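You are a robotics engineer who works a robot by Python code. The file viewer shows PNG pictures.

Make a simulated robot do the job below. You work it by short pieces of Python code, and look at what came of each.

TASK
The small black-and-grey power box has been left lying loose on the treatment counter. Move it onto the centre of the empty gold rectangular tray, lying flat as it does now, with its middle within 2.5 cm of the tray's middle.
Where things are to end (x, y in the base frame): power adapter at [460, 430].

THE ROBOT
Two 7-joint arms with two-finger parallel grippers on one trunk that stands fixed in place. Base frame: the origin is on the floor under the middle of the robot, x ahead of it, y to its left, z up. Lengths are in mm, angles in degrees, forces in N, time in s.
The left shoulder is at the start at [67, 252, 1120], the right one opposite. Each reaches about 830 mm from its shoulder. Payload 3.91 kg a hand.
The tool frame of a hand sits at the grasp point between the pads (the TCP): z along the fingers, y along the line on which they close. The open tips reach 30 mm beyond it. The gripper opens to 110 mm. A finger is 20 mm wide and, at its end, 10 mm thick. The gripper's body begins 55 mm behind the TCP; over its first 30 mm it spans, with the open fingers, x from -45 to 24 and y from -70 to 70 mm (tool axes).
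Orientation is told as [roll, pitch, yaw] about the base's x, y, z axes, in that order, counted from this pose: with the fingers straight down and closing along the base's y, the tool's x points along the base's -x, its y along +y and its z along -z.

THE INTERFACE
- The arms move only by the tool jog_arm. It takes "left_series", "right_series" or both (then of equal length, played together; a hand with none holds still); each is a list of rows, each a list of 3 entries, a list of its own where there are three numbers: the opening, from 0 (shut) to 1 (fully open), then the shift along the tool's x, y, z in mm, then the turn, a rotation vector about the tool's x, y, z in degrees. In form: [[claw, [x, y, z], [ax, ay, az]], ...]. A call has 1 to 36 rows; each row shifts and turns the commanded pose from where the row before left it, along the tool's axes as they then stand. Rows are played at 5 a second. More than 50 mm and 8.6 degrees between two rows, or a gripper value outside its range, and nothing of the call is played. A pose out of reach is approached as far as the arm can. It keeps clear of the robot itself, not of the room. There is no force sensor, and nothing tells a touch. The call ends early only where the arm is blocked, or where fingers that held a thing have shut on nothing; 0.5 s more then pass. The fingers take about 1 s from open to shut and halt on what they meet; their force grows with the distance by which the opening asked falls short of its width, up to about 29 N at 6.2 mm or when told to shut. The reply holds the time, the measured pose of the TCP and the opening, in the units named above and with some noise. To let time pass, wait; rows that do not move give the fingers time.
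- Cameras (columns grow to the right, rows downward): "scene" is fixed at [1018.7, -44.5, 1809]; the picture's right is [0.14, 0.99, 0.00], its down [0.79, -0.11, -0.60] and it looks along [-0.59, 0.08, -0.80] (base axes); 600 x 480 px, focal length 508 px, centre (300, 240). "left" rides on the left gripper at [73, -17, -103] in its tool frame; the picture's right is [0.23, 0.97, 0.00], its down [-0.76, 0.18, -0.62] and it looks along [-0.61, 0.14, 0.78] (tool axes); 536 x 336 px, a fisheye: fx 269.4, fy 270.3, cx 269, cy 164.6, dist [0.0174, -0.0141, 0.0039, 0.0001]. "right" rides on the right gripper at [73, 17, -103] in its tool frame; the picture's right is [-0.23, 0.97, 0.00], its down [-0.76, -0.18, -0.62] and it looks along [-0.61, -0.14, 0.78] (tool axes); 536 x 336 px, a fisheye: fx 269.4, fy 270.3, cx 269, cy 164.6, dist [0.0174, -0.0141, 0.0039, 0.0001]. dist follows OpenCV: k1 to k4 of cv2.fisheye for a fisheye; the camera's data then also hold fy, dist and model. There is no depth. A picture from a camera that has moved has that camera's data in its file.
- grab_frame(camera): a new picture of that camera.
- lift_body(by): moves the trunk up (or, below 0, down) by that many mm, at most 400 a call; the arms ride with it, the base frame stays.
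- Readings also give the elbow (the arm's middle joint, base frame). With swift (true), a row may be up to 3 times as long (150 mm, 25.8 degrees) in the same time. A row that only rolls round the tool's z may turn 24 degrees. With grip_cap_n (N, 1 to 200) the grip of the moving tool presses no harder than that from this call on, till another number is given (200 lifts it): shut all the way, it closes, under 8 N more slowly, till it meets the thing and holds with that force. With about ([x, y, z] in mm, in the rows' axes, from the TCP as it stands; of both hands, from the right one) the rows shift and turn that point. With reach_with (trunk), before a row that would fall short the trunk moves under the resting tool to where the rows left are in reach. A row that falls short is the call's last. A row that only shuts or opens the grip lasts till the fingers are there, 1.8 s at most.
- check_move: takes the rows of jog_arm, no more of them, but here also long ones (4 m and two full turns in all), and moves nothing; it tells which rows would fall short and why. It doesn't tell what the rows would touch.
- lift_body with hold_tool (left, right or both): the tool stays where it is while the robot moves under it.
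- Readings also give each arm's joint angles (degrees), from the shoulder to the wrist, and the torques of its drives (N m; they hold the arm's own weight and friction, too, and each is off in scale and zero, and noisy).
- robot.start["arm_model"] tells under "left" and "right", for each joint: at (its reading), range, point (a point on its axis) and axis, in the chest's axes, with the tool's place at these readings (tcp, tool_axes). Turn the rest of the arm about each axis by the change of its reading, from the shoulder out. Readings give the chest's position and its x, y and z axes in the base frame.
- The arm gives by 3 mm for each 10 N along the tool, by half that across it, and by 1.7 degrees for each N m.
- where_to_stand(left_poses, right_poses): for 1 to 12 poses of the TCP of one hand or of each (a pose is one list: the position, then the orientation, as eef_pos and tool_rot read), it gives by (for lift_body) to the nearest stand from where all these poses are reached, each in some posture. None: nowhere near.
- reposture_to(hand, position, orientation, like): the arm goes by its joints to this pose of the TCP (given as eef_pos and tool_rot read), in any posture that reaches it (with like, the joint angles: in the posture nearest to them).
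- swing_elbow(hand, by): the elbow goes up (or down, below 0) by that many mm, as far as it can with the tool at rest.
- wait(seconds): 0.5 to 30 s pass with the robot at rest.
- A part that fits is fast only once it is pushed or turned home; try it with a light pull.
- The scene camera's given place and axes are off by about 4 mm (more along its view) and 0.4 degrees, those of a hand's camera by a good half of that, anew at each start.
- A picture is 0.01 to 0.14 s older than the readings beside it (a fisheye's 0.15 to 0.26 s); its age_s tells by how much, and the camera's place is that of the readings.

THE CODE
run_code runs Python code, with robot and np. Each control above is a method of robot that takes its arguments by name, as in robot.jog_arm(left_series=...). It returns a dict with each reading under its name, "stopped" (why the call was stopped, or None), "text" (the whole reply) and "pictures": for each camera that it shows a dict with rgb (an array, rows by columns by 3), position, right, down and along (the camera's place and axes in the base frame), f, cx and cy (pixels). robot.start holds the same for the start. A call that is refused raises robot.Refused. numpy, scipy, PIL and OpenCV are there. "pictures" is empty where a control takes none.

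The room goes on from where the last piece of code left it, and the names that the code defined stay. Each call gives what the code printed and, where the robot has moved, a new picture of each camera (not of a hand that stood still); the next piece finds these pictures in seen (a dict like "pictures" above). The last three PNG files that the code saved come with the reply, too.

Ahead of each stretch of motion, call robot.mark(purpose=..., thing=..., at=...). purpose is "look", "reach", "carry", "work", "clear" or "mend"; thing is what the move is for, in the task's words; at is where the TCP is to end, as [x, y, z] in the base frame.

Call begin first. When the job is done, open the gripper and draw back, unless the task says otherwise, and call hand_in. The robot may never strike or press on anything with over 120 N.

Request:
begin()

```text
The code runs in /workdir/runs/start0.
t: 0.0
left_eef_pos: [307.8, 301.2, 1180.1]
left_tool_rot: [0.0, 0.0, 0.0]
left_width: 110.0
left_joint angles: [29.1, 124.9, 35.3, 124.7, -41.5, 94.2, -132.2]
left_joint torques: [5.75, 8.51, 5.32, -5.04, 0.08, -0.12, 0.04]
left_elbow: [88.9, 513.8, 1324.2]
right_eef_pos: [422.8, -366.4, 1148.1]
right_tool_rot: [0.0, 0.0, -0.1]
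right_width: 110.0
right_joint angles: [15.0, 129.5, 27.3, 106.1, 129.4, -87.9, 29.7]
right_joint torques: [10.78, 9.47, 6.19, -4.9, 0.03, -0.01, 0.06]
right_elbow: [144.2, -498.9, 1330.2]
trunk travel left (down, up): [-384.0, 130.0]
chest position: [50.0, 1.1, 1129.3]
chest axes: [[0.881, 0.0002, -0.4731], [-0.0002, 1.0, 0.0], [0.4731, 0.0001, 0.881]]
at 0 s; pictures: scene, right, left
```

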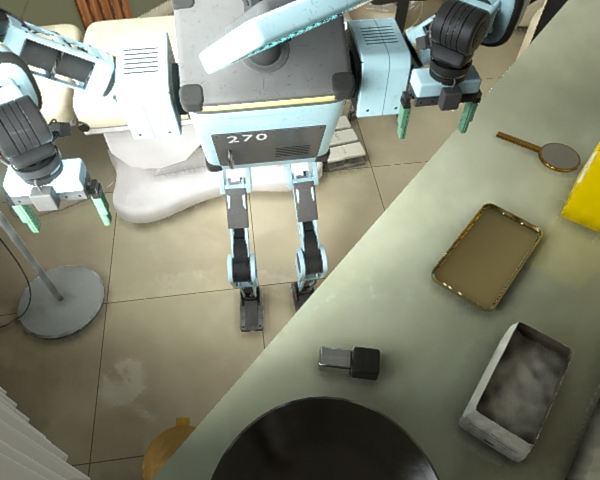

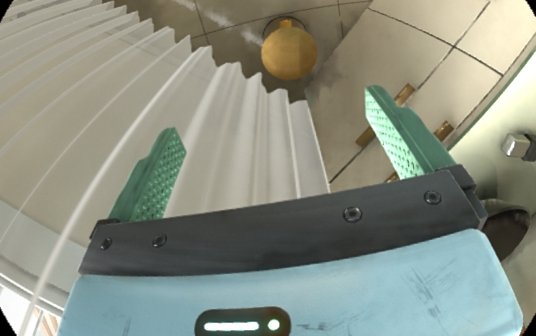

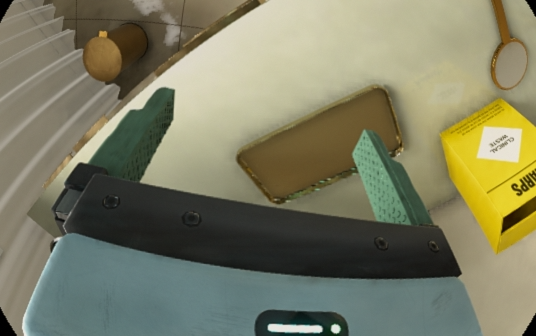

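```python
from PIL import Image
import cv2
S=robot.start
print(S.keys())
for k,p in S['pictures'].items():
    print(k,{a:(b if a!='rgb' else b.shape) for a,b in p.items()})
print(S['arm_model'])
def crop(p,box,s,name):
    im=Image.fromarray(p['rgb']).crop(box); im=im.resize((im.width*s,im.height*s),Image.BICUBIC); im.save(name)
P=S['pictures']
crop(P['scene'],(300,325,400,400),10,'a.png')
crop(P['scene'],(420,190,560,320),7,'b.png')
crop(P['left'],(220,70,420,220),5,'c.png')
```

```text
dict_keys(['stopped', 'text', 't', 'left_eef_pos', 'left_tool_rot', 'left_width', 'left_joint angles', 'left_joint torques', 'left_elbow', 'right_eef_pos', 'right_tool_rot', 'right_width', 'right_joint angles', 'right_joint torques', 'right_elbow', 'trunk travel left (down, up)', 'chest position', 'chest axes', 'pictures', 'arm_model'])
scene {'position': array([1018.7,  -44.5, 1809. ]), 'right': array([0.1369, 0.9906, 0.    ]), 'down': array([ 0.7926, -0.1096, -0.5998]), 'along': array([-0.5941,  0.0821, -0.8002]), 'f': 508.5, 'cx': 300.0, 'cy': 240.0, 'age_s': 0.123, 'rgb': (480, 600, 3)}
right {'position': array([ 349. , -349.5, 1252. ]), 'right': array([ 0.228 ,  0.9737, -0.0014]), 'down': array([ 0.7616, -0.1774,  0.6232]), 'along': array([ 0.6066, -0.1432, -0.782 ]), 'f': 269.4, 'cx': 269.0, 'cy': 164.6, 'fy': 270.3, 'dist': array([ 0.0174, -0.0141,  0.0039,  0.0001]), 'model': 'fisheye', 'age_s': 0.187, 'rgb': (336, 536, 3)}
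left {'position': array([ 234.4,  286.5, 1283.6]), 'right': array([-2.282e-01,  9.736e-01, -4.000e-04]), 'down': array([0.7621, 0.1789, 0.6222]), 'along': array([ 0.6059,  0.1417, -0.7828]), 'f': 269.4, 'cx': 269.0, 'cy': 164.6, 'fy': 270.3, 'dist': array([ 0.0174, -0.0141,  0.0039,  0.0001]), 'model': 'fisheye', 'age_s': 0.197, 'rgb': (336, 536, 3)}
{'left': {'at': [29.09, 124.87, 35.27, 124.69, -41.53, 94.25, -132.22], 'range': [[-66.0, 170.0], [-23.0, 147.0], [-147.0, 147.0], [2.0, 144.0], [-164.0, 164.0], [-115.0, 115.0], [-172.0, 172.0]], 'point': [[20.0, 182.0, 0.0], [20.0, 252.0, 0.0], [-7.7, 333.9, 49.9], [-58.0, 515.1, 190.6], [-2.0, 457.1, 254.4], [114.0, 302.9, 334.3], [140.0, 302.9, 285.8]], 'axis': [[0.0, -1.0, 0.0], [0.8739, 0.0, 0.4861], [0.2779, -0.8204, -0.4996], [0.8303, 0.4668, -0.3046], [-0.5554, 0.7384, -0.3824], [0.6523, 0.6721, 0.3503], [-0.4732, 0.0001, 0.881]], 'slides': [False, False, False, False, False, False, False], 'tcp': [203.9, 302.9, 166.9], 'tool_axes': [[-0.881, -0.0003, -0.4732], [-0.0002, 1.0, -0.0002], [0.4732, -0.0001, -0.881]]}, 'right': {'at': [15.0, 129.5, 27.35, 106.15, 129.38, -87.93, 29.71], 'range': [[-66.0, 170.0], [-23.0, 147.0], [-147.0, 147.0], [2.0, 144.0], [-164.0, 164.0], [-115.0, 115.0], [-172.0, 172.0]], 'point': [[20.0, -182.0, 0.0], [20.0, -252.0, 0.0], [3.6, -329.0, 61.3], [-11.8, -500.0, 221.6], [66.7, -471.1, 281.4], [230.0, -367.7, 360.5], [256.0, -367.7, 312.1]], 'axis': [[0.0, -1.0, 0.0], [-0.9659, 0.0, -0.2588], [-0.1646, -0.7716, 0.6144], [-0.6212, 0.565, 0.5431], [0.7818, 0.4953, 0.3789], [0.4365, -0.8685, 0.2347], [0.4732, -0.0002, -0.8809]], 'slides': [False, False, False, False, False, False, False], 'tcp': [319.9, -367.7, 193.1], 'tool_axes': [[-0.8809, 0.0, -0.4732], [0.0001, 1.0, -0.0001], [0.4732,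 -0.0002, -0.8809]]}}
at 0 s; pictures: a.png, b.png, c.png
```

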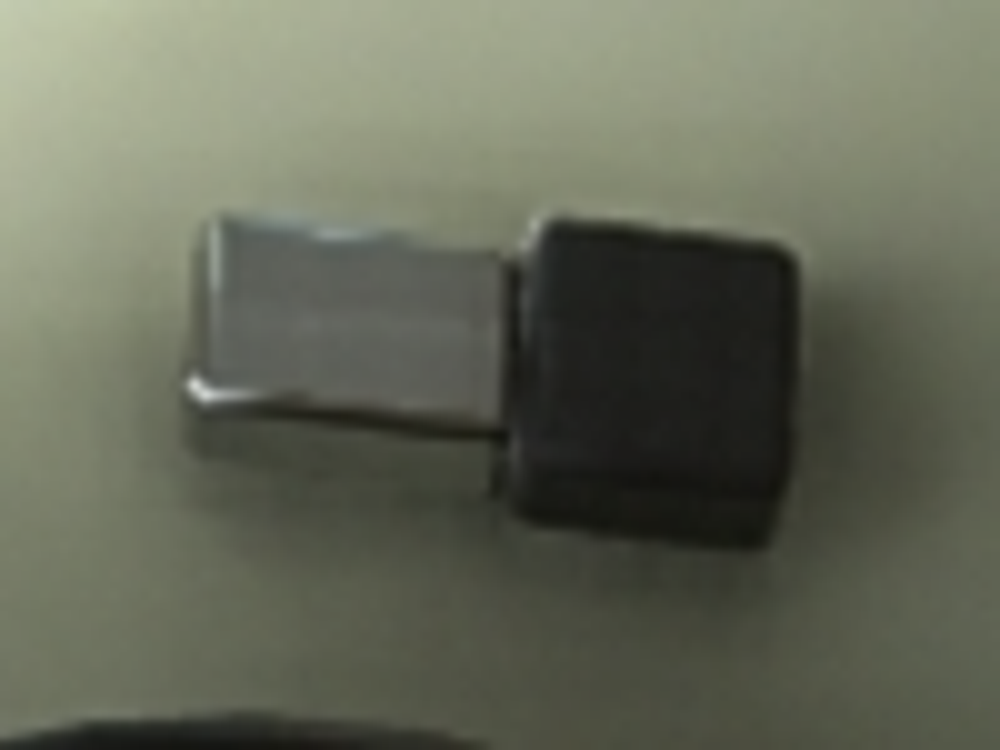

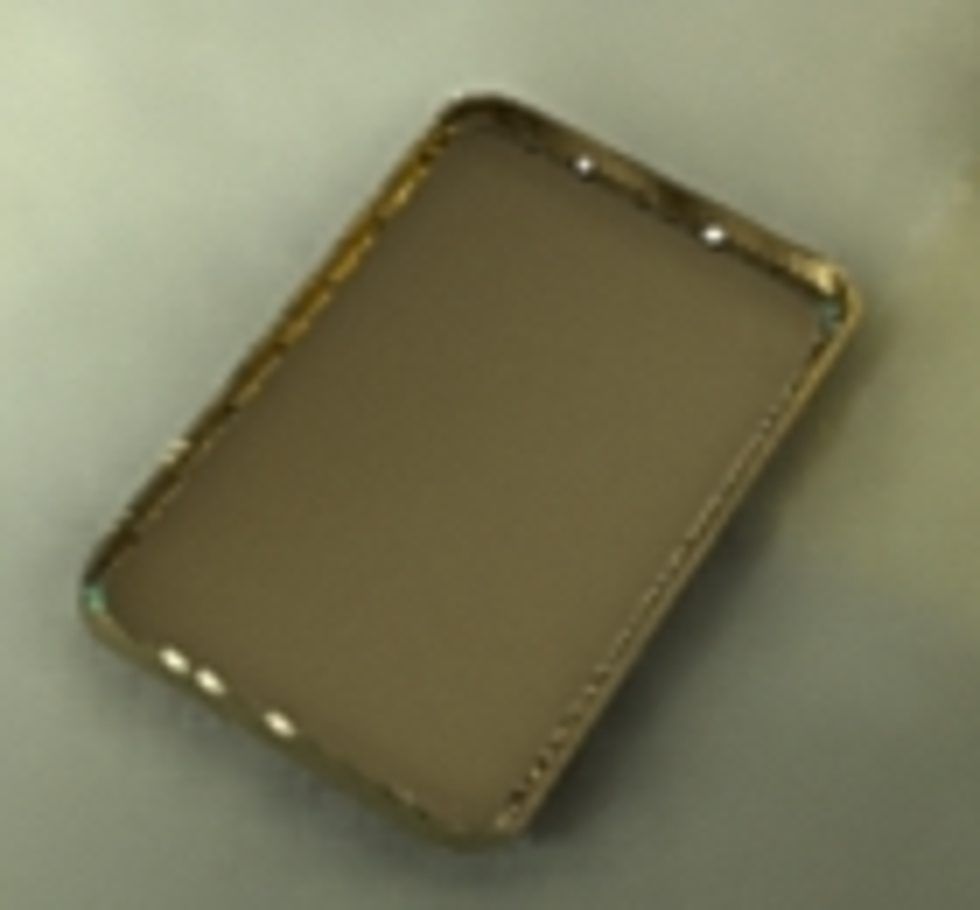

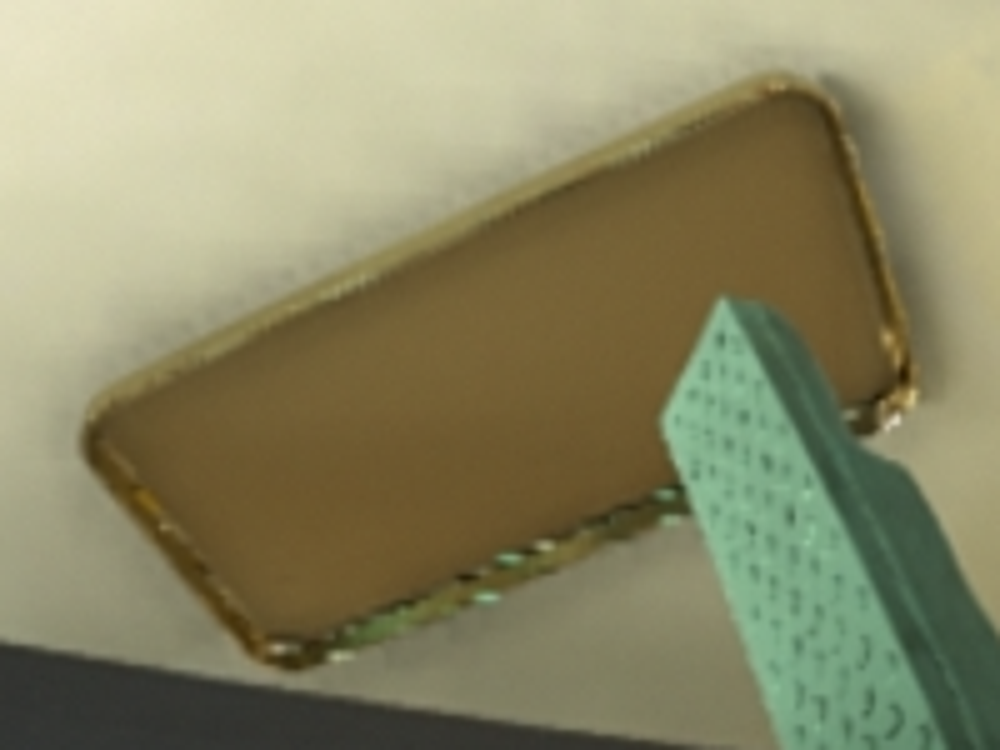

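```python
def ray(p,u,v):
    if p.get('model')=='fisheye':
        x=(u-p['cx'])/p['f']; y=(v-p['cy'])/p['fy']; td=np.hypot(x,y); k=p['dist']; t=td
        for i in range(20):
            t-= (t*(1+k[0]*t**2+k[1]*t**4+k[2]*t**6+k[3]*t**8)-td)/(1+3*k[0]*t**2+5*k[1]*t**4+7*k[2]*t**6+9*k[3]*t**8)
        d=np.array([np.sin(t)*x/td,np.sin(t)*y/td,np.cos(t)])
    else:
        d=np.array([(u-p['cx'])/p['f'],(v-p['cy'])/p['f'],1])
    d=d[0]*p['right']+d[1]*p['down']+d[2]*p['along']
    return np.array(p['position']),d/np.linalg.norm(d)
def proj(p,X):
    d=np.array(X,float)-p['position']; x,y,z=d@p['right'],d@p['down'],d@p['along']
    if p.get('model')=='fisheye':
        r=np.hypot(x,y); t=np.arctan2(r,z);k=p['dist']; td=t*(1+k[0]*t**2+k[1]*t**4+k[2]*t**6+k[3]*t**8)
        return np.array([p['cx']+p['f']*td*x/r,p['cy']+p['fy']*td*y/r])
    return np.array([p['cx']+p['f']*x/z,p['cy']+p['f']*y/z])
def tri(*rs):
    A=np.zeros((3,3));b=np.zeros(3)
    for o,d in rs:
        M=np.eye(3)-np.outer(d,d);A+=M;b+=M@o
    X=np.linalg.solve(A,b)
    return X.round(1),[round(float(np.linalg.norm(np.cross(X-o,d))),1) for o,d in rs]
def onz(p,u,v,z):
    o,d=ray(p,u,v); return (o+d*(z-o[2])/d[2]).round(1)
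sc=P['scene']
for a,b in [((82,600),(85,430)),((478,92),(800,72)),((860,290),(915,415)),((485,848),(280,668))]:
    print(tri(ray(sc,420+a[0]/7,190+a[1]/7),ray(P['left'],220+b[0]/5,70+b[1]/5)))
print('mirror',tri(ray(sc,560,157),ray(P['left'],510,64)))
crop(P['right'],(476,115,536,180),12,'a.png')
im=Image.fromarray(sc['rgb']).resize((1500,1200),Image.BICUBIC); im.save('b.png')
```

```text
(array([497.9, 296.5, 937.1]), [1.6, 1.6])
(array([326.3, 477.1, 934.8]), [5.2, 5.2])
(array([423.4, 566.6, 940.6]), [1.0, 1.0])
(array([591.9, 384.5, 935.8]), [1.0, 1.0])
mirror (array([196.3, 717.7, 922.5]), [2.6, 2.6])
at 0 s; pictures: a.png, b.png
```

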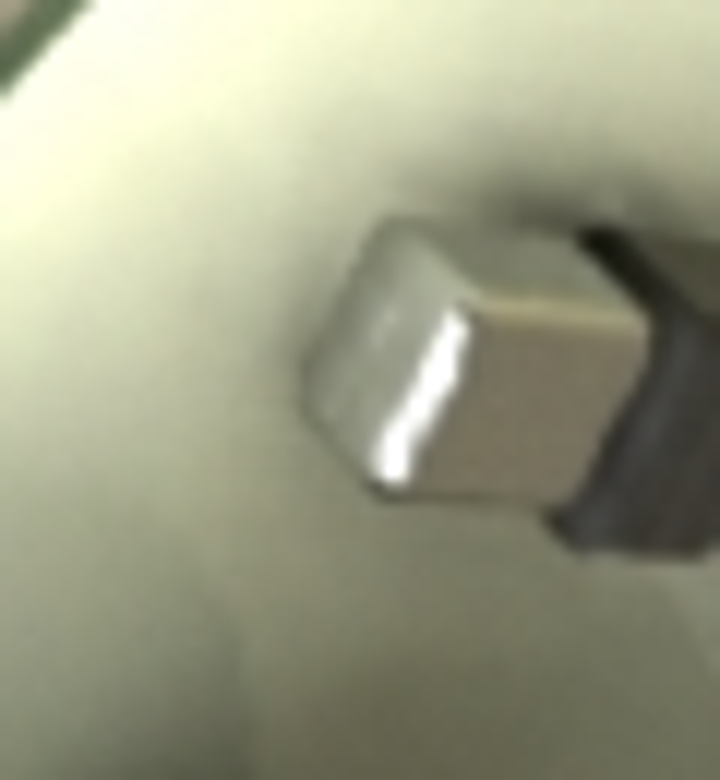

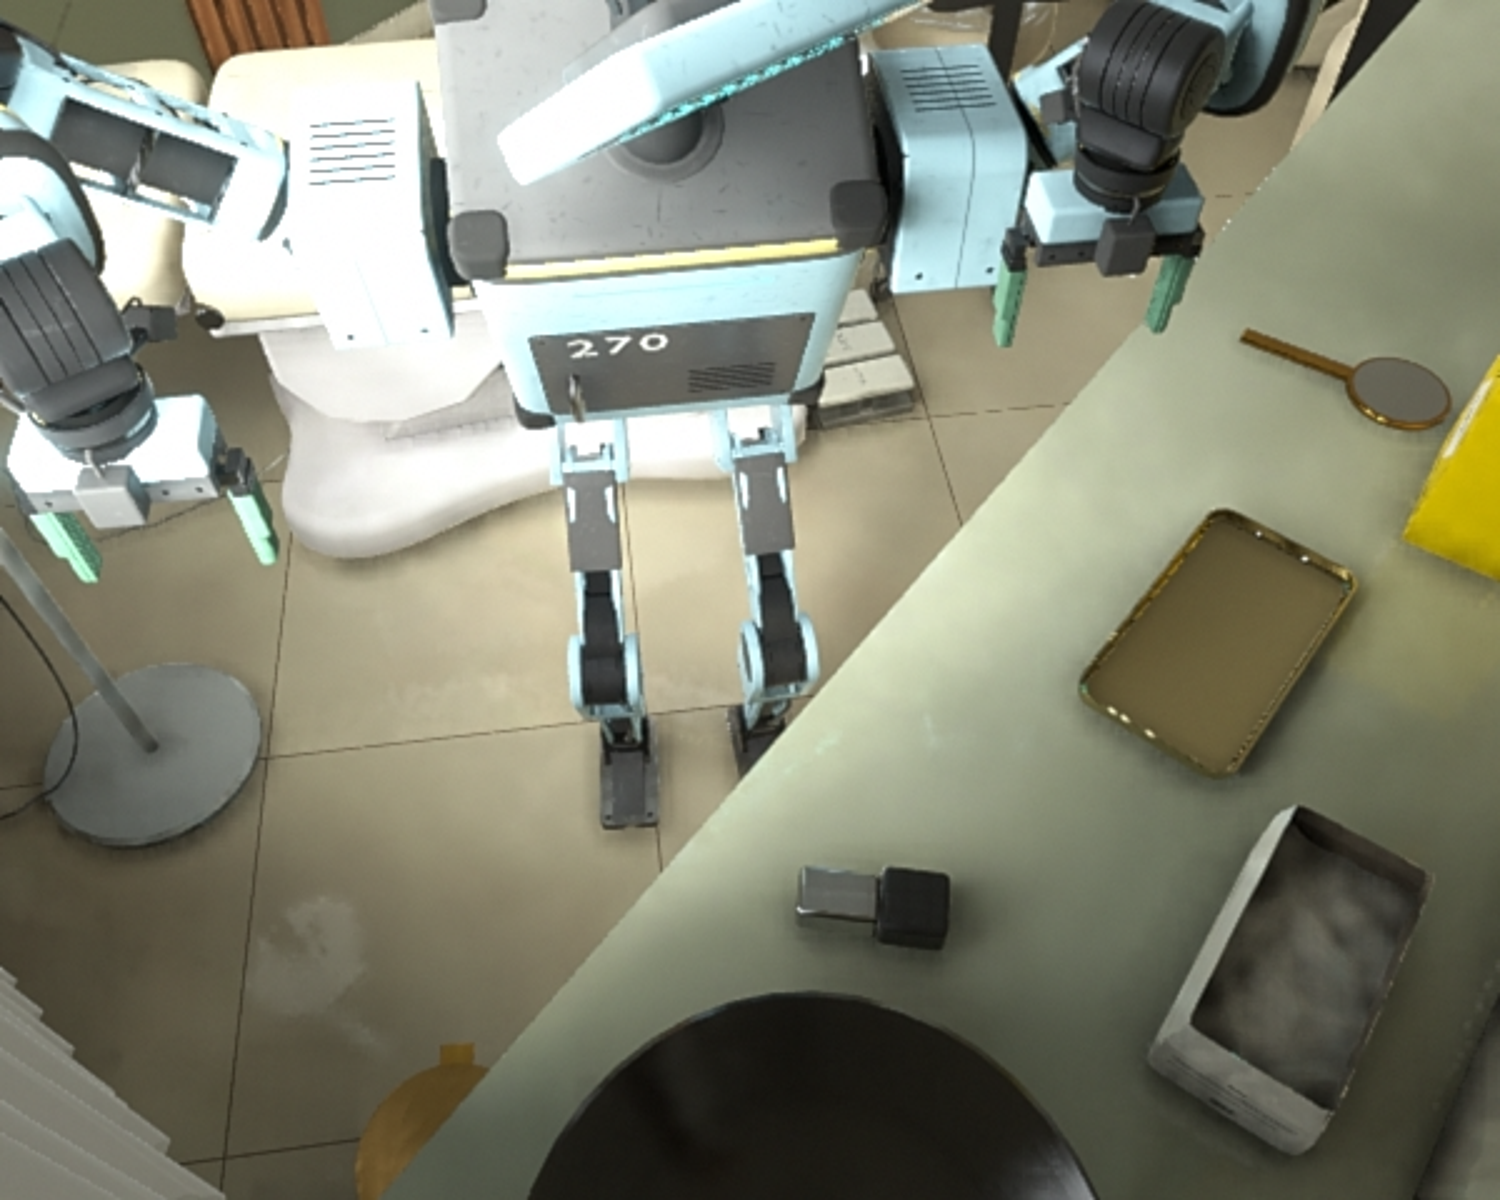

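```python
rt=P['right']
for a,b in [((222,222),(472,300)),((205,395),(388,490)),((508,255),(645,320)),((500,420),(560,502))]:
    print(tri(ray(sc,300+a[0]/10,325+a[1]/10),ray(rt,476+b[0]/12,115+b[1]/12)))
for z in (915,920,925):
    print(z,[onz(rt,476+b[0]/12,115+b[1]/12,z) for b in [(395,215),(305,385)]])
for z in (945,955,965):
    print(z,[onz(sc,300+a[0]/10,325+a[1]/10,z) for a in [(222,222),(205,395),(508,255),(500,420),(540,215),(800,245),(785,495),(515,470)]])
# bowl rim
print([onz(sc,u,v,980) for u,v in [(325,397),(212,478),(438,478)]])
print([onz(sc,u,v,920) for u,v in [(325,397),(212,478),(438,478),(155,478),(320,283),(480,110)]])
```

```text
(array([629.5,  49.1, 949.6]), [1.7, 1.7])
(array([662.9,  40.3, 951.9]), [1.7, 1.7])
(array([642.6,  99.9, 949.7]), [1.0, 1.0])
(array([675.4,  91. , 952.6]), [2.2, 2.2])
915 [array([639.9,  62.9, 915. ]), array([672.5,  52.2, 915. ])]
920 [array([635.6,  56.8, 920. ]), array([667.7,  46.2, 920. ])]
925 [array([631.3,  50.6, 925. ]), array([662.9,  40.3, 925. ])]
945 [array([626.1,  50.8, 945. ]), array([658.8,  42.4, 945. ]), array([639.7, 101.5, 945. ]), array([670.7,  93.9, 945. ]), array([632.8, 108.9, 945. ]), array([645.1, 154.8, 945. ]), array([691.3, 141.2, 945. ]), array([680.2,  94.7, 945. ])]
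955 [array([630.7,  49.7, 955. ]), array([662.9,  41.3, 955. ]), array([644.1,  99.8, 955. ]), array([674.7,  92.3, 955. ]), array([637.2, 107.1, 955. ]), array([649.4, 152.5, 955. ]), array([695.1, 139. , 955. ]), array([684.1,  93.1, 955. ])]
965 [array([635.2,  48.6, 965. ]), array([667.1,  40.3, 965. ]), array([648.5,  98.1, 965. ]), array([678.7,  90.7, 965. ]), array([641.7, 105.3, 965. ]), array([653.7, 150.2, 965. ]), array([698.9, 136.9, 965. ]), array([688.1,  91.5, 965. ])]
[array([730.4,  37.1, 980. ]), array([ 829.4, -152.4,  980. ]), array([876.1, 185.3, 980. ])]
[array([709.6,  43. , 920. ]), array([ 815.7, -160.2,  920. ]), array([865.7, 201.9, 920. ]), array([ 803.1, -251.5,  920. ]), array([473.7,  72.3, 920. ]), array([ -9.7, 588.8, 920. ])]
at 0 s; pictures: none, as the robot has not moved
```

```python
from scipy.spatial.transform import Rotation as Rot, Slerp
R0=np.diag([-1.,1,-1])
def Rof(rpy): return Rot.from_euler('xyz',rpy,degrees=True).as_matrix()@R0
def rows_from(p0,Rs,poses):
    rows=[];p=np.array(p0,float);R=Rs
    for g,q,Q in poses:
        rows.append([float(g),(R.T@(np.array(q)-p)).tolist(),Rot.from_matrix(R.T@Q).as_rotvec(degrees=True).tolist()])
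        p=np.array(q,float);R=Q
    return rows
def ease(n):
    t=np.arange(1,n+1)/n; return 0.5-0.5*np.cos(np.pi*t)
def bez(pts,s):
    pts=[np.array(p,float) for p in pts]
    while len(pts)>1: pts=[a*(1-s)+b*s for a,b in zip(pts,pts[1:])]
    return pts[0]
p0=np.array(S['left_eef_pos']);Rs=Rof(S['left_tool_rot'])
pre=np.array([665,117,1040.])
poses=[(1-0.25*s,bez([p0,[520,200,1180],[665,117,1150],pre],s),Rof([0,0,75.5*s])) for s in ease(17)]
rows1=rows_from(p0,Rs,poses)
print([ (round(np.linalg.norm(r[1])),round(np.linalg.norm(r[2]),1)) for r in rows1])
test=rows_from(p0,Rs,poses+[(0.75,[665,117,955],Rof([0,0,75.5])),(0.4,[665,117,1030],Rof([0,0,75.5])),(0.4,[456,452,1030],Rof([0,0,100])),(0.4,[456,452,957],Rof([0,0,100]))])
print(robot.check_move(left_series=test)['text'])
crop(rt,(456,170,536,280),9,'a.png')
for z in (920,960,1000,1040):
    pts=[onz(sc,u,v,z) for u,v in [(325,397),(270,410),(235,440),(212,478),(380,410),(438,478)]]
    print(z,[((proj(rt,X)-[456,170])*9).round() for X in pts])
```

```text
[(6, np.float64(0.6)), (18, np.float64(1.9)), (28, np.float64(3.1)), (37, np.float64(4.2)), (43, np.float64(5.1)), (47, np.float64(5.9)), (47, np.float64(6.5)), (45, np.float64(6.8)), (41, np.float64(7.0)), (36, np.float64(6.8)), (30, np.float64(6.5)), (25, np.float64(5.9)), (20, np.float64(5.1)), (17, np.float64(4.2)), (13, np.float64(3.1)), (8, np.float64(1.9)), (3, np.float64(0.6))]
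left hand would fall short: row 8, 9, 10, 11, 12, 13, 14, 15, 16, 17, 18, 19, 20 (row 8: joint 2 at its end (1 is at the shoulder); short by 24.0 mm and 3.0 degrees; another posture of the arm reaches the last pose; with reach_with the robot looks for a place from which the rows are in reach)
920 [array([351., -57.]), array([17., 57.]), array([-256.,  250.]), array([-447.,  441.]), array([555., -12.]), array([565., 257.])]
960 [array([413., 107.]), array([ 88., 227.]), array([-184.,  413.]), array([-378.,  592.]), array([605., 137.]), array([600., 380.])]
1000 [array([472., 280.]), array([157., 407.]), array([-113.,  585.]), array([-309.,  750.]), array([651., 294.]), array([634., 510.])]
1040 [array([526., 463.]), array([222., 595.]), array([-44., 763.]), array([-240.,  914.]), array([694., 459.]), array([666., 647.])]
at 0 s; pictures: scene, a.png
```

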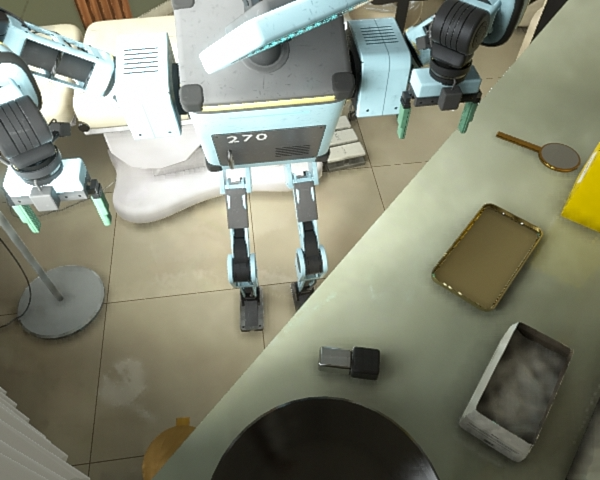

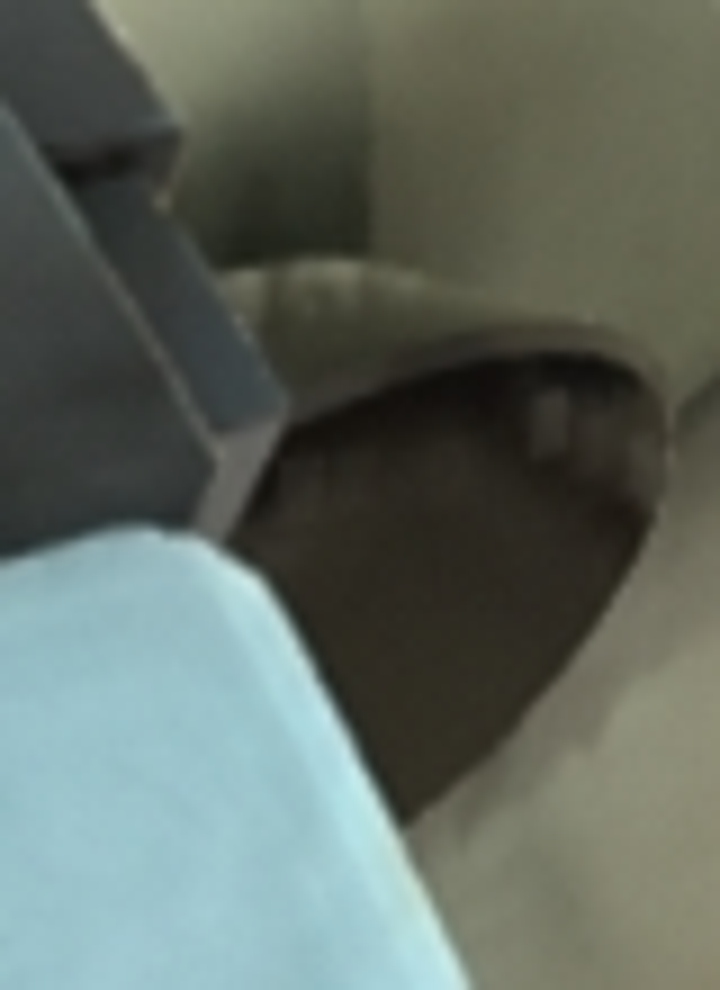

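```python
print([onz(sc,u,v,1010) for u,v in [(325,397),(355,401),(380,410),(410,435),(438,478)]])
tail=[(0.75,[665,117,955],Rof([0,0,75.5])),(0.4,[665,117,1030],Rof([0,0,75.5])),(0.4,[456,452,1030],Rof([0,0,100])),(0.4,[456,452,957],Rof([0,0,100]))]
for name,c in {'straight':[p0,pre],'low':[p0,[450,260,1050],pre],'out':[p0,[600,300,1080],pre]}.items():
    poses=[(1-0.25*s,bez(c,s),Rof([0,0,75.5*s])) for s in ease(17)]
    print(name,robot.check_move(left_series=rows_from(p0,Rs,poses+tail))['text'])
print(robot.where_to_stand(left_poses=[[665,117,1040,0,0,75.5],[665,117,955,0,0,75.5],[456,452,1030,0,0,100],[456,452,957,0,0,100]])['text'])
```

```text
[array([ 740.9,   34.1, 1010. ]), array([ 753.7,   80.2, 1010. ]), array([ 773.1,  116.2, 1010. ]), array([ 816.6,  152.8, 1010. ]), array([ 881.2,  177. , 1010. ])]
straight left hand would fall short: row 11, 12, 13, 14, 15, 16, 17, 18, 19, 20 (row 11: joint 2 at its end (1 is at the shoulder); short by 25.0 mm and 4.0 degrees; another posture of the arm reaches the last pose; with reach_with the robot looks for a place from which the rows are in reach)
low left hand would fall short: row 12, 13, 14, 15, 16, 17, 18, 19, 20 (row 12: joint 2 at its end (1 is at the shoulder); short by 28.0 mm and 4.0 degrees; another posture of the arm reaches the last pose; with reach_with the robot looks for a place from which the rows are in reach)
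out left hand would fall short: row 11, 12, 13, 14, 15, 16, 17, 18, 19, 20 (row 11: joint 2 at its end (1 is at the shoulder); short by 31.0 mm and 6.0 degrees; another posture of the arm reaches the last pose; with reach_with the robot looks for a place from which the rows are in reach)
by: None
at 0 s; pictures: scene
```

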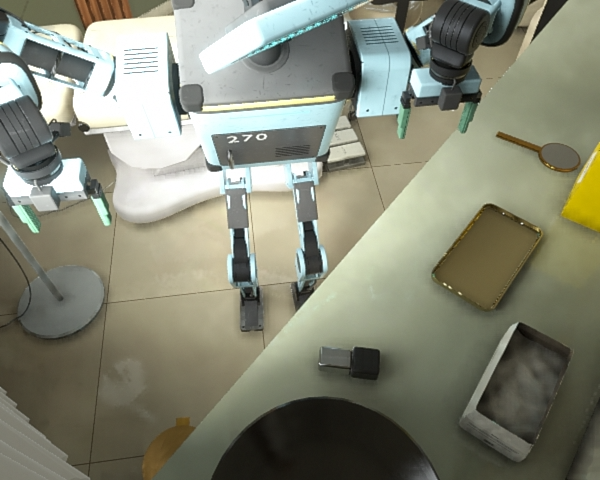

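```python
from scipy.optimize import least_squares
M=S['arm_model']['left']
C0=np.array(S['chest position']);CA=np.array(S['chest axes']).T
lo,hi=np.array(M['range']).T
def fk(q,C=None,A=None):
    C=C0 if C is None else C; A=CA if A is None else A
    R=np.eye(3);t=np.zeros(3);pts=[]
    for i in range(7):
        a=np.array(M['axis'][i]);a/=np.linalg.norm(a);p=np.array(M['point'][i])
        pts.append(C+A@(R@p+t))
        Ri=Rot.from_rotvec(a*np.radians(q[i]-M['at'][i])).as_matrix()
        t=R@(p-Ri@p)+t;R=R@Ri
    return C+A@(R@np.array(M['tcp'])+t),A@R@np.array(M['tool_axes']).T,pts
print(fk(M['at'])[:2])
def ik(p,R,q0,w=0.002):
    def f(q):
        a,B,_=fk(q); return np.r_[a-p,Rot.from_matrix(B@R.T).as_rotvec()*300,w*(q-q0)]
    r=least_squares(f,np.clip(q0,lo+1,hi-1),bounds=(lo,hi),max_nfev=60); return r.x,np.linalg.norm(r.fun[:6])
rng=np.random.default_rng(0)
for pose in ([665,117,955,0,0,75.5],[456,452,957,0,0,100]):
    print(pose)
    for i in range(10):
        q,e=ik(np.array(pose[:3]),Rof(pose[3:]),rng.uniform(lo,hi))
        if e<2: print(q.round(),fk(q)[2][3].round())
for pose in [[665,117,1040,0,0,75.5],[665,117,1010,0,0,75.5],[665,117,955,0,0,75.5],[456,452,1030,0,0,100],[456,452,957,0,0,100]]:
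    print(pose,robot.where_to_stand(left_poses=[pose])['text'])
```

```text
(array([ 308.53571,  304.05747, 1179.87381]), array([[-1.00003186e+00, -4.70820000e-04,  8.81200000e-05],
       [-5.23520000e-04,  9.99999940e-01, -9.34600000e-05],
       [-8.81000000e-05, -8.15800000e-05, -1.00003192e+00]]))
[665, 117, 955, 0, 0, 75.5]
[ 137.    2. -137.   46.  137.  -75.  104.] [ 390.  244. 1206.]
[ 100.   -4.  -25.   46. -155.  114.  -82.] [ 391.  217. 1044.]
[ 114.    8.  -72.   46. -105.   99.  -69.] [ 401.  271. 1104.]
[119.   9. -87.  46. -92.  93. -68.] [ 401.  276. 1128.]
[ 100.  -22.   23.   46.  149.  113. -104.] [ 373.  137. 1049.]
[456, 452, 957, 0, 0, 100]
[ 93.  75. -55. 105. -94. 102. -52.] [ 176.  567. 1087.]
[  1. 129.   6. 105. -60.  59. -62.] [ 190.  511. 1293.]
[ 153.   74. -127.  105.   98.  -85.  127.] [ 170.  567. 1170.]
[ 87.  73. -47. 105. -95. 104. -52.] [ 178.  565. 1076.]
[665, 117, 1040, 0, 0, 75.5] by: None
[665, 117, 1010, 0, 0, 75.5] by: None
[665, 117, 955, 0, 0, 75.5] by: -100.0
[456, 452, 1030, 0, 0, 100] by: 0.0
[456, 452, 957, 0, 0, 100] by: 0.0
at 0 s; pictures: scene
```

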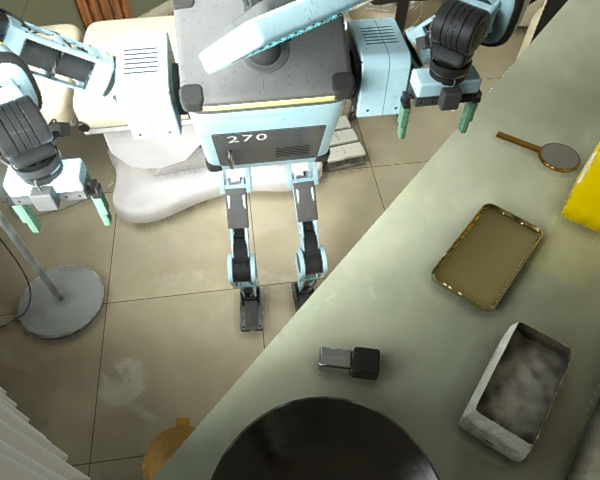

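```python
def chk(pose):
    r=robot.check_move(left_series=rows_from(p0,Rs,[(1,pose[:3],Rof(pose[3:]))]))
    print(pose,r['text'],'|',robot.where_to_stand(left_poses=[list(pose)])['text'])
for pose in [[665,117,1040,0,0,75.5],[665,117,1010,0,0,75.5],[665,117,955,0,0,75.5],[640,125,1020,0,0,75.5],[620,130,1020,0,0,75.5],[600,140,1020,0,0,75.5],[665,117,955,0,0,-104.5],[665,117,1010,0,0,-104.5],[665,117,955,0,15,75.5],[665,117,1010,0,15,75.5]]:
    chk(pose)
```

```text
[665, 117, 1040, 0, 0, 75.5] left hand would fall short: row 1 (row 1: joint 2 at its end (1 is at the shoulder); short by 143.0 mm and 25.0 degrees; another posture of the arm reaches the last pose; with reach_with the robot looks for a place from which the rows are in reach) | by: None
[665, 117, 1010, 0, 0, 75.5] left hand would fall short: row 1 (row 1: joint 2 at its end (1 is at the shoulder); short by 142.0 mm and 24.0 degrees; another posture of the arm reaches the last pose; with reach_with the robot looks for a place from which the rows are in reach) | by: None
[665, 117, 955, 0, 0, 75.5] left hand would fall short: row 1 (row 1: joint 2 at its end (1 is at the shoulder); short by 143.0 mm and 24.0 degrees; another posture of the arm reaches the last pose; with reach_with the robot looks for a place from which the rows are in reach) | by: -100.0
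[640, 125, 1020, 0, 0, 75.5] left hand would fall short: row 1 (row 1: joint 2 at its end (1 is at the shoulder); short by 116.0 mm and 21.0 degrees; another posture of the arm reaches the last pose; with reach_with the robot looks for a place from which the rows are in reach) | by: 0.0
[620, 130, 1020, 0, 0, 75.5] left hand would fall short: row 1 (row 1: joint 2 at its end (1 is at the shoulder); short by 95.0 mm and 18.0 degrees; another posture of the arm reaches the last pose; with reach_with the robot looks for a place from which the rows are in reach) | by: 0.0
[600, 140, 1020, 0, 0, 75.5] left hand would fall short: row 1 (row 1: joint 2 at its end (1 is at the shoulder); short by 70.0 mm and 14.0 degrees; another posture of the arm reaches the last pose; with reach_with the robot looks for a place from which the rows are in reach) | by: 0.0
[665, 117, 955, 0, 0, -104.5] left hand would fall short: row 1 (row 1: joint 7 at its end (1 is at the shoulder); short by 219.0 mm and 49.0 degrees; another posture of the arm reaches the last pose; with reach_with the robot looks for a place from which the rows are in reach) | by: -100.0
[665, 117, 1010, 0, 0, -104.5] left hand would fall short: row 1 (row 1: joint 6, 7 at its end (1 is at the shoulder); short by 206.0 mm and 49.0 degrees; another posture of the arm reaches the last pose; with reach_with the robot looks for a place from which the rows are in reach) | by: None
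[665, 117, 955, 0, 15, 75.5] left hand would fall short: row 1 (row 1: joint 2 at its end (1 is at the shoulder); short by 124.0 mm and 20.0 degrees; another posture of the arm reaches the last pose; with reach_with the robot looks for a place from which the rows are in reach) | by: None
[665, 117, 1010, 0, 15, 75.5] left hand would fall short: row 1 (row 1: joint 2 at its end (1 is at the shoulder); short by 126.0 mm and 22.0 degrees; another posture of the arm reaches the last pose; with reach_with the robot looks for a place from which the rows are in reach) | by: None
at 0 s; pictures: scene
```

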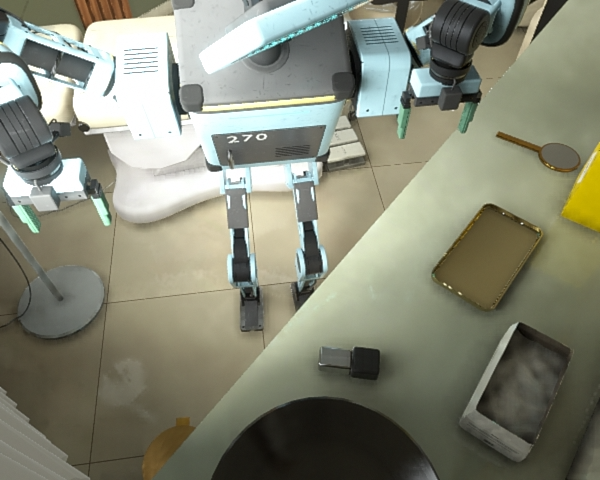

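```python
q0=np.array(S['left_joint angles'])
pre=np.array([655,119,1035.])
for seed in ([119,9,-87,46,-92,93,-68],[130,9,-110,46,-70,85,-68],[114,8,-72,46,-105,99,-69]):
    q1,e=ik(pre,Rof([0,0,75.5]),np.array(seed,float))
    print(q1.round(1),e)
    for s in np.linspace(0,1,11):
        a,B,pts=fk(q0+(q1-q0)*s); print('  ',a.round(),B[:,2].round(2),pts[3].round())
```

```text
[126.2   9.5 -84.5  46.5 -89.  100.4 -67. ] 7.333092229575742e-05
   [ 309.  304. 1180.] [ 0. -0. -1.] [  89.  516. 1325.]
   [ 338.  367. 1188.] [ 0.11 -0.21 -0.97] [  68.  554. 1265.]
   [ 366.  423. 1170.] [ 0.19 -0.38 -0.9 ] [  69.  578. 1199.]
   [ 402.  456. 1130.] [ 0.22 -0.52 -0.82] [  93.  586. 1136.]
   [ 448.  457. 1081.] [ 0.19 -0.63 -0.75] [ 136.  578. 1084.]
   [ 499.  424. 1035.] [ 0.12 -0.69 -0.71] [ 192.  555. 1049.]
   [ 548.  365. 1002.] [ 0.02 -0.7  -0.72] [ 254.  518. 1037.]
   [588. 292. 985.] [-0.08 -0.63 -0.77] [ 312.  469. 1047.]
   [616. 221. 984.] [-0.14 -0.49 -0.86] [ 359.  411. 1076.]
   [637. 162. 999.] [-0.12 -0.27 -0.96] [ 388.  346. 1119.]
   [ 655.  119. 1035.] [ 0.  0. -1.] [ 397.  279. 1169.]
[ 135.1    8.6 -107.4   46.5  -67.9   91.1  -69. ] 0.0005419809870784618
   [ 309.  304. 1180.] [ 0. -0. -1.] [  89.  516. 1325.]
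   [ 336.  364. 1183.] [ 0.08 -0.25 -0.97] [  67.  555. 1264.]
   [ 365.  413. 1161.] [ 0.14 -0.46 -0.88] [  69.  578. 1197.]
   [ 402.  437. 1118.] [ 0.16 -0.63 -0.76] [  95.  586. 1133.]
   [ 449.  425. 1069.] [ 0.11 -0.74 -0.67] [ 141.  577. 1082.]
   [ 499.  380. 1025.] [ 0.02 -0.79 -0.61] [ 201.  552. 1052.]
   [543. 313. 995.] [-0.1  -0.78 -0.62] [ 264.  513. 1047.]
   [577. 241. 979.] [-0.19 -0.69 -0.7 ] [ 322.  463. 1065.]
   [602. 180. 976.] [-0.23 -0.52 -0.82] [ 365.  404. 1103.]
   [627. 139. 991.] [-0.17 -0.29 -0.94] [ 388.  340. 1153.]
   [ 655.  119. 1035.] [ 0.  0. -1.] [ 389.  275. 1208.]
[ 120.7    8.3  -70.    46.5 -102.5  106.4  -67.7] 7.390021273849711e-06
   [ 309.  304. 1180.] [ 0. -0. -1.] [  89.  516. 1325.]
   [ 339.  369. 1191.] [ 0.13 -0.18 -0.97] [  69.  554. 1265.]
   [ 368.  428. 1176.] [ 0.22 -0.34 -0.92] [  71.  578. 1199.]
   [ 402.  468. 1137.] [ 0.26 -0.46 -0.85] [  93.  586. 1135.]
   [ 447.  475. 1088.] [ 0.24 -0.56 -0.79] [ 134.  578. 1082.]
   [ 499.  449. 1040.] [ 0.18 -0.63 -0.76] [ 189.  555. 1044.]
   [ 550.  394. 1005.] [ 0.08 -0.64 -0.76] [ 250.  517. 1028.]
   [593. 321. 987.] [-0.02 -0.59 -0.81] [ 309.  468. 1033.]
   [624. 245. 986.] [-0.09 -0.46 -0.88] [ 357.  408. 1058.]
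   [ 643.  175. 1002.] [-0.09 -0.26 -0.96] [ 389.  342. 1098.]
   [ 655.  119. 1035.] [ 0.  0. -1.] [ 400.  273. 1145.]
at 0 s; pictures: none, as the robot has not moved
```

```python
lf=P['left']
print('yellow',onz(sc,562,216,920),[onz(lf,u,v,920) for u,v in [(441,133),(499,98),(449,175)]],[onz(lf,498,253,z) for z in (1000,1050,1100)])
print('tissue',[[onz(sc,u,v,z) for u,v in [(517,323),(572,350),(532,447),(476,408),(459,424)]] for z in (920,990)])
for tgt in ([590,150,1150],[610,138,1130],[625,130,1110]):
    q1,e=ik(np.array(tgt,float),Rof([0,0,75.5]),np.array([130,12,-87,50,-90,100,-68.]))
    print(tgt,q1.round(1),e,robot.where_to_stand(left_poses=[tgt+[0,0,75.5]])['text'])
    for s in np.linspace(0,1,9):
        a,B,pts=fk(q0+(q1-q0)*s); print('  ',a.round(),B[:,2].round(2),pts[3].round(),min((a+B@[0,y,30])[2] for y in(-65,65)).round())
```

```text
yellow [372.6 643.8 920. ] [array([374.1, 638.2, 920. ]), array([264.6, 732.7, 920. ]), array([456.6, 726.2, 920. ])] [array([ 622.5, 1070. , 1000. ]), array([ 554.1,  931.9, 1050. ]), array([ 485.7,  793.8, 1100. ])]
tissue [[array([616.5, 437.5, 920. ]), array([684.7, 517.9, 920. ]), array([840.8, 372.1, 920. ]), array([765. , 301.7, 920. ]), array([787.6, 263.3, 920. ])], [array([648.2, 399.6, 990. ]), array([711. , 473.6, 990. ]), array([854.8, 339.3, 990. ]), array([785. , 274.4, 990. ]), array([805.8, 239.1, 990. ])]]
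[590, 150, 1150] [136.9  19.7 -81.8  63.4 -80.1 110.6 -57.8] 4.118890294873048e-05 by: 0.0
   [ 309.  304. 1180.] [ 0. -0. -1.] [  89.  516. 1325.] 1150.0
   [ 331.  374. 1189.] [ 0.11 -0.22 -0.97] [  62.  558. 1256.] 1144.0
   [ 357.  426. 1168.] [ 0.18 -0.41 -0.89] [  69.  582. 1181.] 1113.0
   [ 399.  442. 1130.] [ 0.17 -0.56 -0.81] [ 110.  584. 1116.] 1074.0
   [ 453.  415. 1097.] [ 0.09 -0.65 -0.76] [ 175.  567. 1078.] 1046.0
   [ 508.  354. 1081.] [-0.02 -0.64 -0.77] [ 249.  529. 1073.] 1039.0
   [ 550.  277. 1087.] [-0.11 -0.53 -0.84] [ 316.  476. 1102.] 1052.0
   [ 576.  205. 1109.] [-0.11 -0.31 -0.95] [ 360.  411. 1158.] 1080.0
   [ 590.  150. 1150.] [ 0.  0. -1.] [ 372.  338. 1227.] 1120.0
[610, 138, 1130] [135.   16.2 -82.7  57.7 -82.3 108.6 -60.7] 2.80363224755181e-05 by: 0.0
   [ 309.  304. 1180.] [ 0. -0. -1.] [  89.  516. 1325.] 1150.0
   [ 335.  377. 1189.] [ 0.12 -0.23 -0.97] [  63.  559. 1254.] 1143.0
   [ 365.  431. 1165.] [ 0.19 -0.43 -0.88] [  72.  582. 1176.] 1109.0
   [ 410.  447. 1122.] [ 0.18 -0.58 -0.79] [ 115.  584. 1110.] 1065.0
   [ 468.  417. 1084.] [ 0.1  -0.67 -0.74] [ 182.  563. 1070.] 1033.0
   [ 525.  351. 1064.] [-0.02 -0.66 -0.75] [ 258.  522. 1065.] 1022.0
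   [ 568.  269. 1066.] [-0.11 -0.55 -0.83] [ 325.  464. 1094.] 1032.0
   [ 595.  194. 1088.] [-0.12 -0.32 -0.94] [ 369.  394. 1150.] 1059.0
   [ 610.  138. 1130.] [ 0.  0. -1.] [ 380.  317. 1218.] 1100.0
[625, 130, 1110] [133.3  13.6 -83.5  53.5 -83.9 106.6 -62.9] 1.6253549623980224e-05 by: 0.0
   [ 309.  304. 1180.] [ 0. -0. -1.] [  89.  516. 1325.] 1150.0
   [ 338.  379. 1189.] [ 0.13 -0.24 -0.96] [  64.  560. 1252.] 1142.0
   [ 370.  435. 1162.] [ 0.2  -0.44 -0.88] [  74.  583. 1173.] 1105.0
   [ 418.  451. 1115.] [ 0.19 -0.6  -0.78] [ 119.  583. 1105.] 1058.0
   [ 479.  419. 1072.] [ 0.1  -0.68 -0.72] [ 187.  560. 1064.] 1021.0
   [ 538.  349. 1048.] [-0.02 -0.68 -0.74] [ 264.  516. 1058.] 1006.0
   [ 581.  263. 1047.] [-0.12 -0.56 -0.82] [ 332.  455. 1087.] 1014.0
   [ 609.  186. 1066.] [-0.13 -0.32 -0.94] [ 375.  382. 1142.] 1038.0
   [ 625.  130. 1110.] [ 0.  0. -1.] [ 386.  302. 1209.] 1080.0
at 0 s; pictures: scene
```

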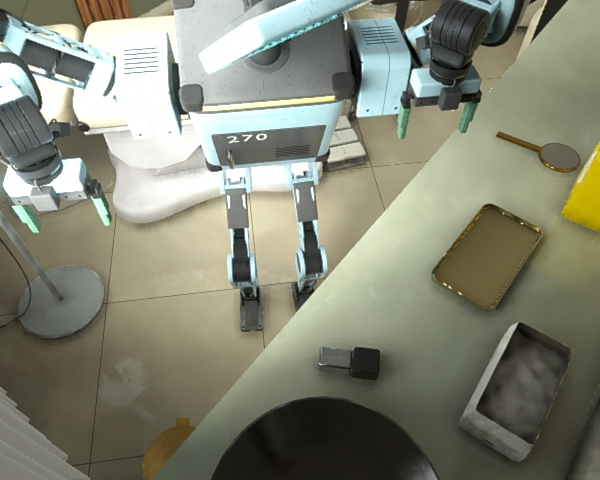

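```python
robot.mark(purpose="reach",thing="small black-and-grey power box",at=[665,117,957])
try:
    r=robot.reposture_to(hand='left',position=[610,138,1130],orientation=[0,0,75.5],like=[135,16.2,-82.7,57.7,-82.3,108.6,-60.7])
    print(r['text'])
except robot.Refused as e: print('refused',e)
```

```text
refused it found no way there; nothing moved
at 0 s; pictures: scene
```

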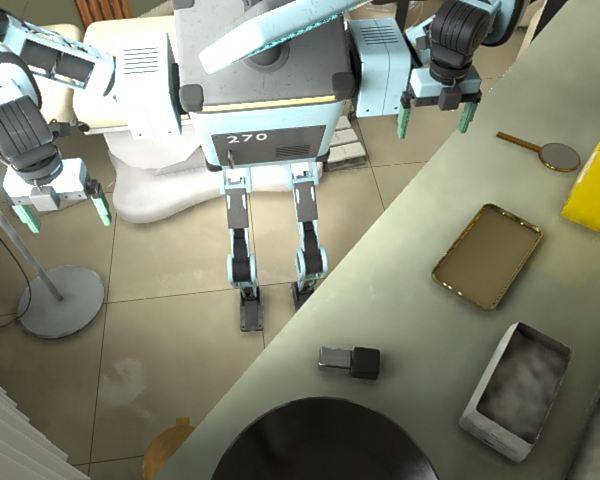

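```python
def evalpath(q1):
    A=[fk(q0+(q1-q0)*s) for s in np.linspace(0,1,13)]
    X=np.array([a[0] for a in A]);d=X[-1]-X[0]
    t=np.clip((X-X[0])@d/(d@d),0,1)
    dev=np.linalg.norm(X-X[0]-t[:,None]*d,axis=1).max()
    return round(dev),round(min(X[0,2],X[-1,2])-X[:,2].min()),round(min(min((a+B@[0,y,30])[2] for y in(-65,65)) for a,B,_ in A)),round(min(a[2][3][2] for a in A)),round(max(np.degrees(np.arccos(min(1,-a[1][2,2]))) for a in A))
def ik3(p,R,j3,seed):
    def f(q):
        a,B,_=fk(q); return np.r_[a-p,Rot.from_matrix(B@R.T).as_rotvec()*300,q[2]-j3]
    r=least_squares(f,seed,bounds=(lo,hi),max_nfev=25); return r.x,np.linalg.norm(r.fun)
for tgt,yaw in (([450,230,1130],35),([500,200,1110],50),([550,175,1100],60),([550,175,1070],60),([600,145,1080],75.5),([630,130,1060],75.5)):
    for j3 in (-55,-70,-85,-100):
        q1,e=ik3(np.array(tgt,float),Rof([0,0,yaw]),j3,np.array([120,30,j3,70,-90,100,-68.]))
        if e<1: print(tgt,yaw,q1.round(),evalpath(q1))
```

```text
[450, 230, 1130] 35 [131.  45. -70. 106. -72. 115. -79.] (117, 27, 1054, 1099, 26)
[450, 230, 1130] 35 [142.  47. -85. 106. -67. 106. -82.] (109, 25, 1054, 1112, 29)
[450, 230, 1130] 35 [ 154.   47. -100.  106.  -63.   99.  -86.] (103, 22, 1054, 1117, 33)
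[500, 200, 1110] 50 [127.  37. -70.  96. -80. 114. -68.] (140, 27, 1037, 1082, 28)
[500, 200, 1110] 50 [137.  39. -85.  96. -73. 105. -70.] (128, 23, 1039, 1097, 32)
[500, 200, 1110] 50 [ 148.   39. -100.   96.  -66.   96.  -73.] (118, 20, 1041, 1104, 36)
[550, 175, 1100] 60 [125.  29. -70.  84. -87. 114. -64.] (165, 34, 1022, 1067, 32)
[550, 175, 1100] 60 [134.  31. -85.  84. -77. 105. -65.] (151, 30, 1026, 1082, 36)
[550, 175, 1100] 60 [ 144.   31. -100.   84.  -68.   96.  -68.] (138, 27, 1028, 1090, 40)
[550, 175, 1070] 60 [121.  30. -70.  86. -89. 112. -63.] (165, 24, 1007, 1062, 30)
[550, 175, 1070] 60 [131.  32. -85.  86. -80. 102. -64.] (150, 19, 1010, 1079, 34)
[550, 175, 1070] 60 [ 141.   32. -100.   86.  -71.   94.  -67.] (137, 17, 1013, 1087, 39)
[600, 145, 1080] 75.5 [123.  20. -70.  68. -94. 112. -56.] (197, 42, 1001, 1050, 36)
[600, 145, 1080] 75.5 [131.  21. -85.  68. -82. 103. -56.] (179, 38, 1006, 1063, 40)
[600, 145, 1080] 75.5 [ 139.   21. -100.   68.  -71.   95.  -58.] (163, 37, 1008, 1071, 45)
[630, 130, 1060] 75.5 [122.  14. -70.  57. -98. 110. -62.] (218, 47, 978, 1040, 38)
[630, 130, 1060] 75.5 [129.  15. -85.  57. -85. 102. -62.] (199, 45, 982, 1050, 42)
[630, 130, 1060] 75.5 [ 136.   15. -100.   57.  -73.   95.  -63.] (182, 46, 983, 1058, 47)
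at 0 s; pictures: none, as the robot has not moved
```

```python
q1,e=ik3(np.array([600,145,1085.]),Rof([0,0,75.5]),-90,np.array([131,21,-90,68,-80,100,-56.]))
print(q1.round(1),evalpath(q1))
robot.mark(purpose="reach",thing="small black-and-grey power box",at=[665,117,957])
try:
    r=robot.reposture_to(hand='left',position=[600,145,1085],orientation=[0,0,75.5],like=q1.tolist())
    print(r['text'])
except robot.Refused as e: print('refused',e)
```

```text
[134.5  21.4 -90.   67.7 -78.1 101.1 -57. ] (173, 40, 1009, 1067, 42)
t: 5.3
left_eef_pos: [599.7, 144.6, 1085.5]
left_tool_rot: [0.2, 0.4, 75.5]
left_width: 110.0
left_joint angles: [134.0, 21.5, -88.9, 67.6, -78.6, 101.7, -57.0]
left_joint torques: [18.64, -0.15, 7.78, -1.6, 0.15, -0.05, 0.06]
left_elbow: [374.2, 347.0, 1205.5]
right_eef_pos: [422.9, -366.5, 1148.1]
right_tool_rot: [0.0, 0.0, -0.1]
right_width: 110.0
right_joint angles: [15.3, 129.8, 27.0, 106.1, 129.7, -87.8, 29.5]
right_joint torques: [10.56, 9.76, 6.01, -4.66, 0.0, 0.01, 0.05]
right_elbow: [145.0, -499.0, 1331.3]
trunk travel left (down, up): [-384.0, 130.0]
chest position: [49.2, -0.1, 1128.4]
chest axes: [[0.8804, 0.0, -0.4742], [0.0, 1.0, 0.0001], [0.4742, -0.0001, 0.8804]]
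at 5 s; pictures: scene, left
```

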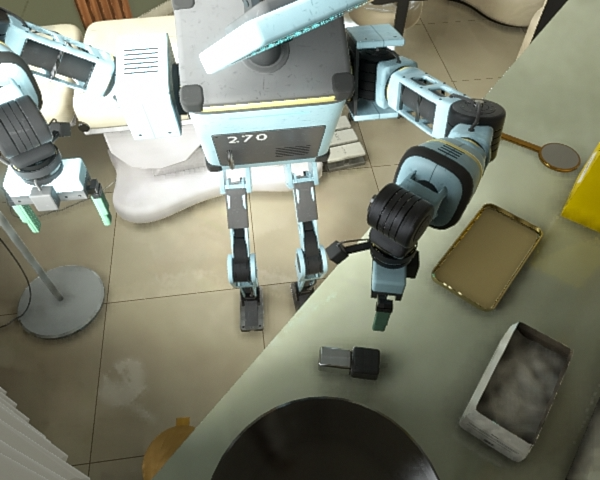

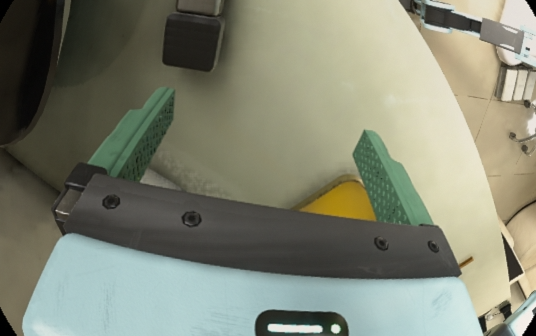

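```python
L1=seen['left'];r1=r
def cropg(p,box,s,name,g=0.6):
    a=(255*(p['rgb']/255.)**g).astype(np.uint8)
    im=Image.fromarray(a).crop(box); im=im.resize((im.width*s,im.height*s),Image.BICUBIC); im.save(name)
def avg(cam,n=4):
    ps=[robot.grab_frame(camera=cam)['pictures'][cam] for i in range(n)]
    p=dict(ps[-1]);p['rgb']=np.mean([q['rgb'] for q in ps],0).astype(np.uint8)
    for k in('position','right','down','along'): p[k]=np.mean([q[k] for q in ps],0)
    return p
cropg(L1,(145,0,245,90),10,'a.png')
cropg(seen['scene'],(300,325,400,400),10,'b.png')
print(L1['position'])
```

```text
[ 598.7   71.  1187.8]
at 5 s; pictures: a.png, b.png
```

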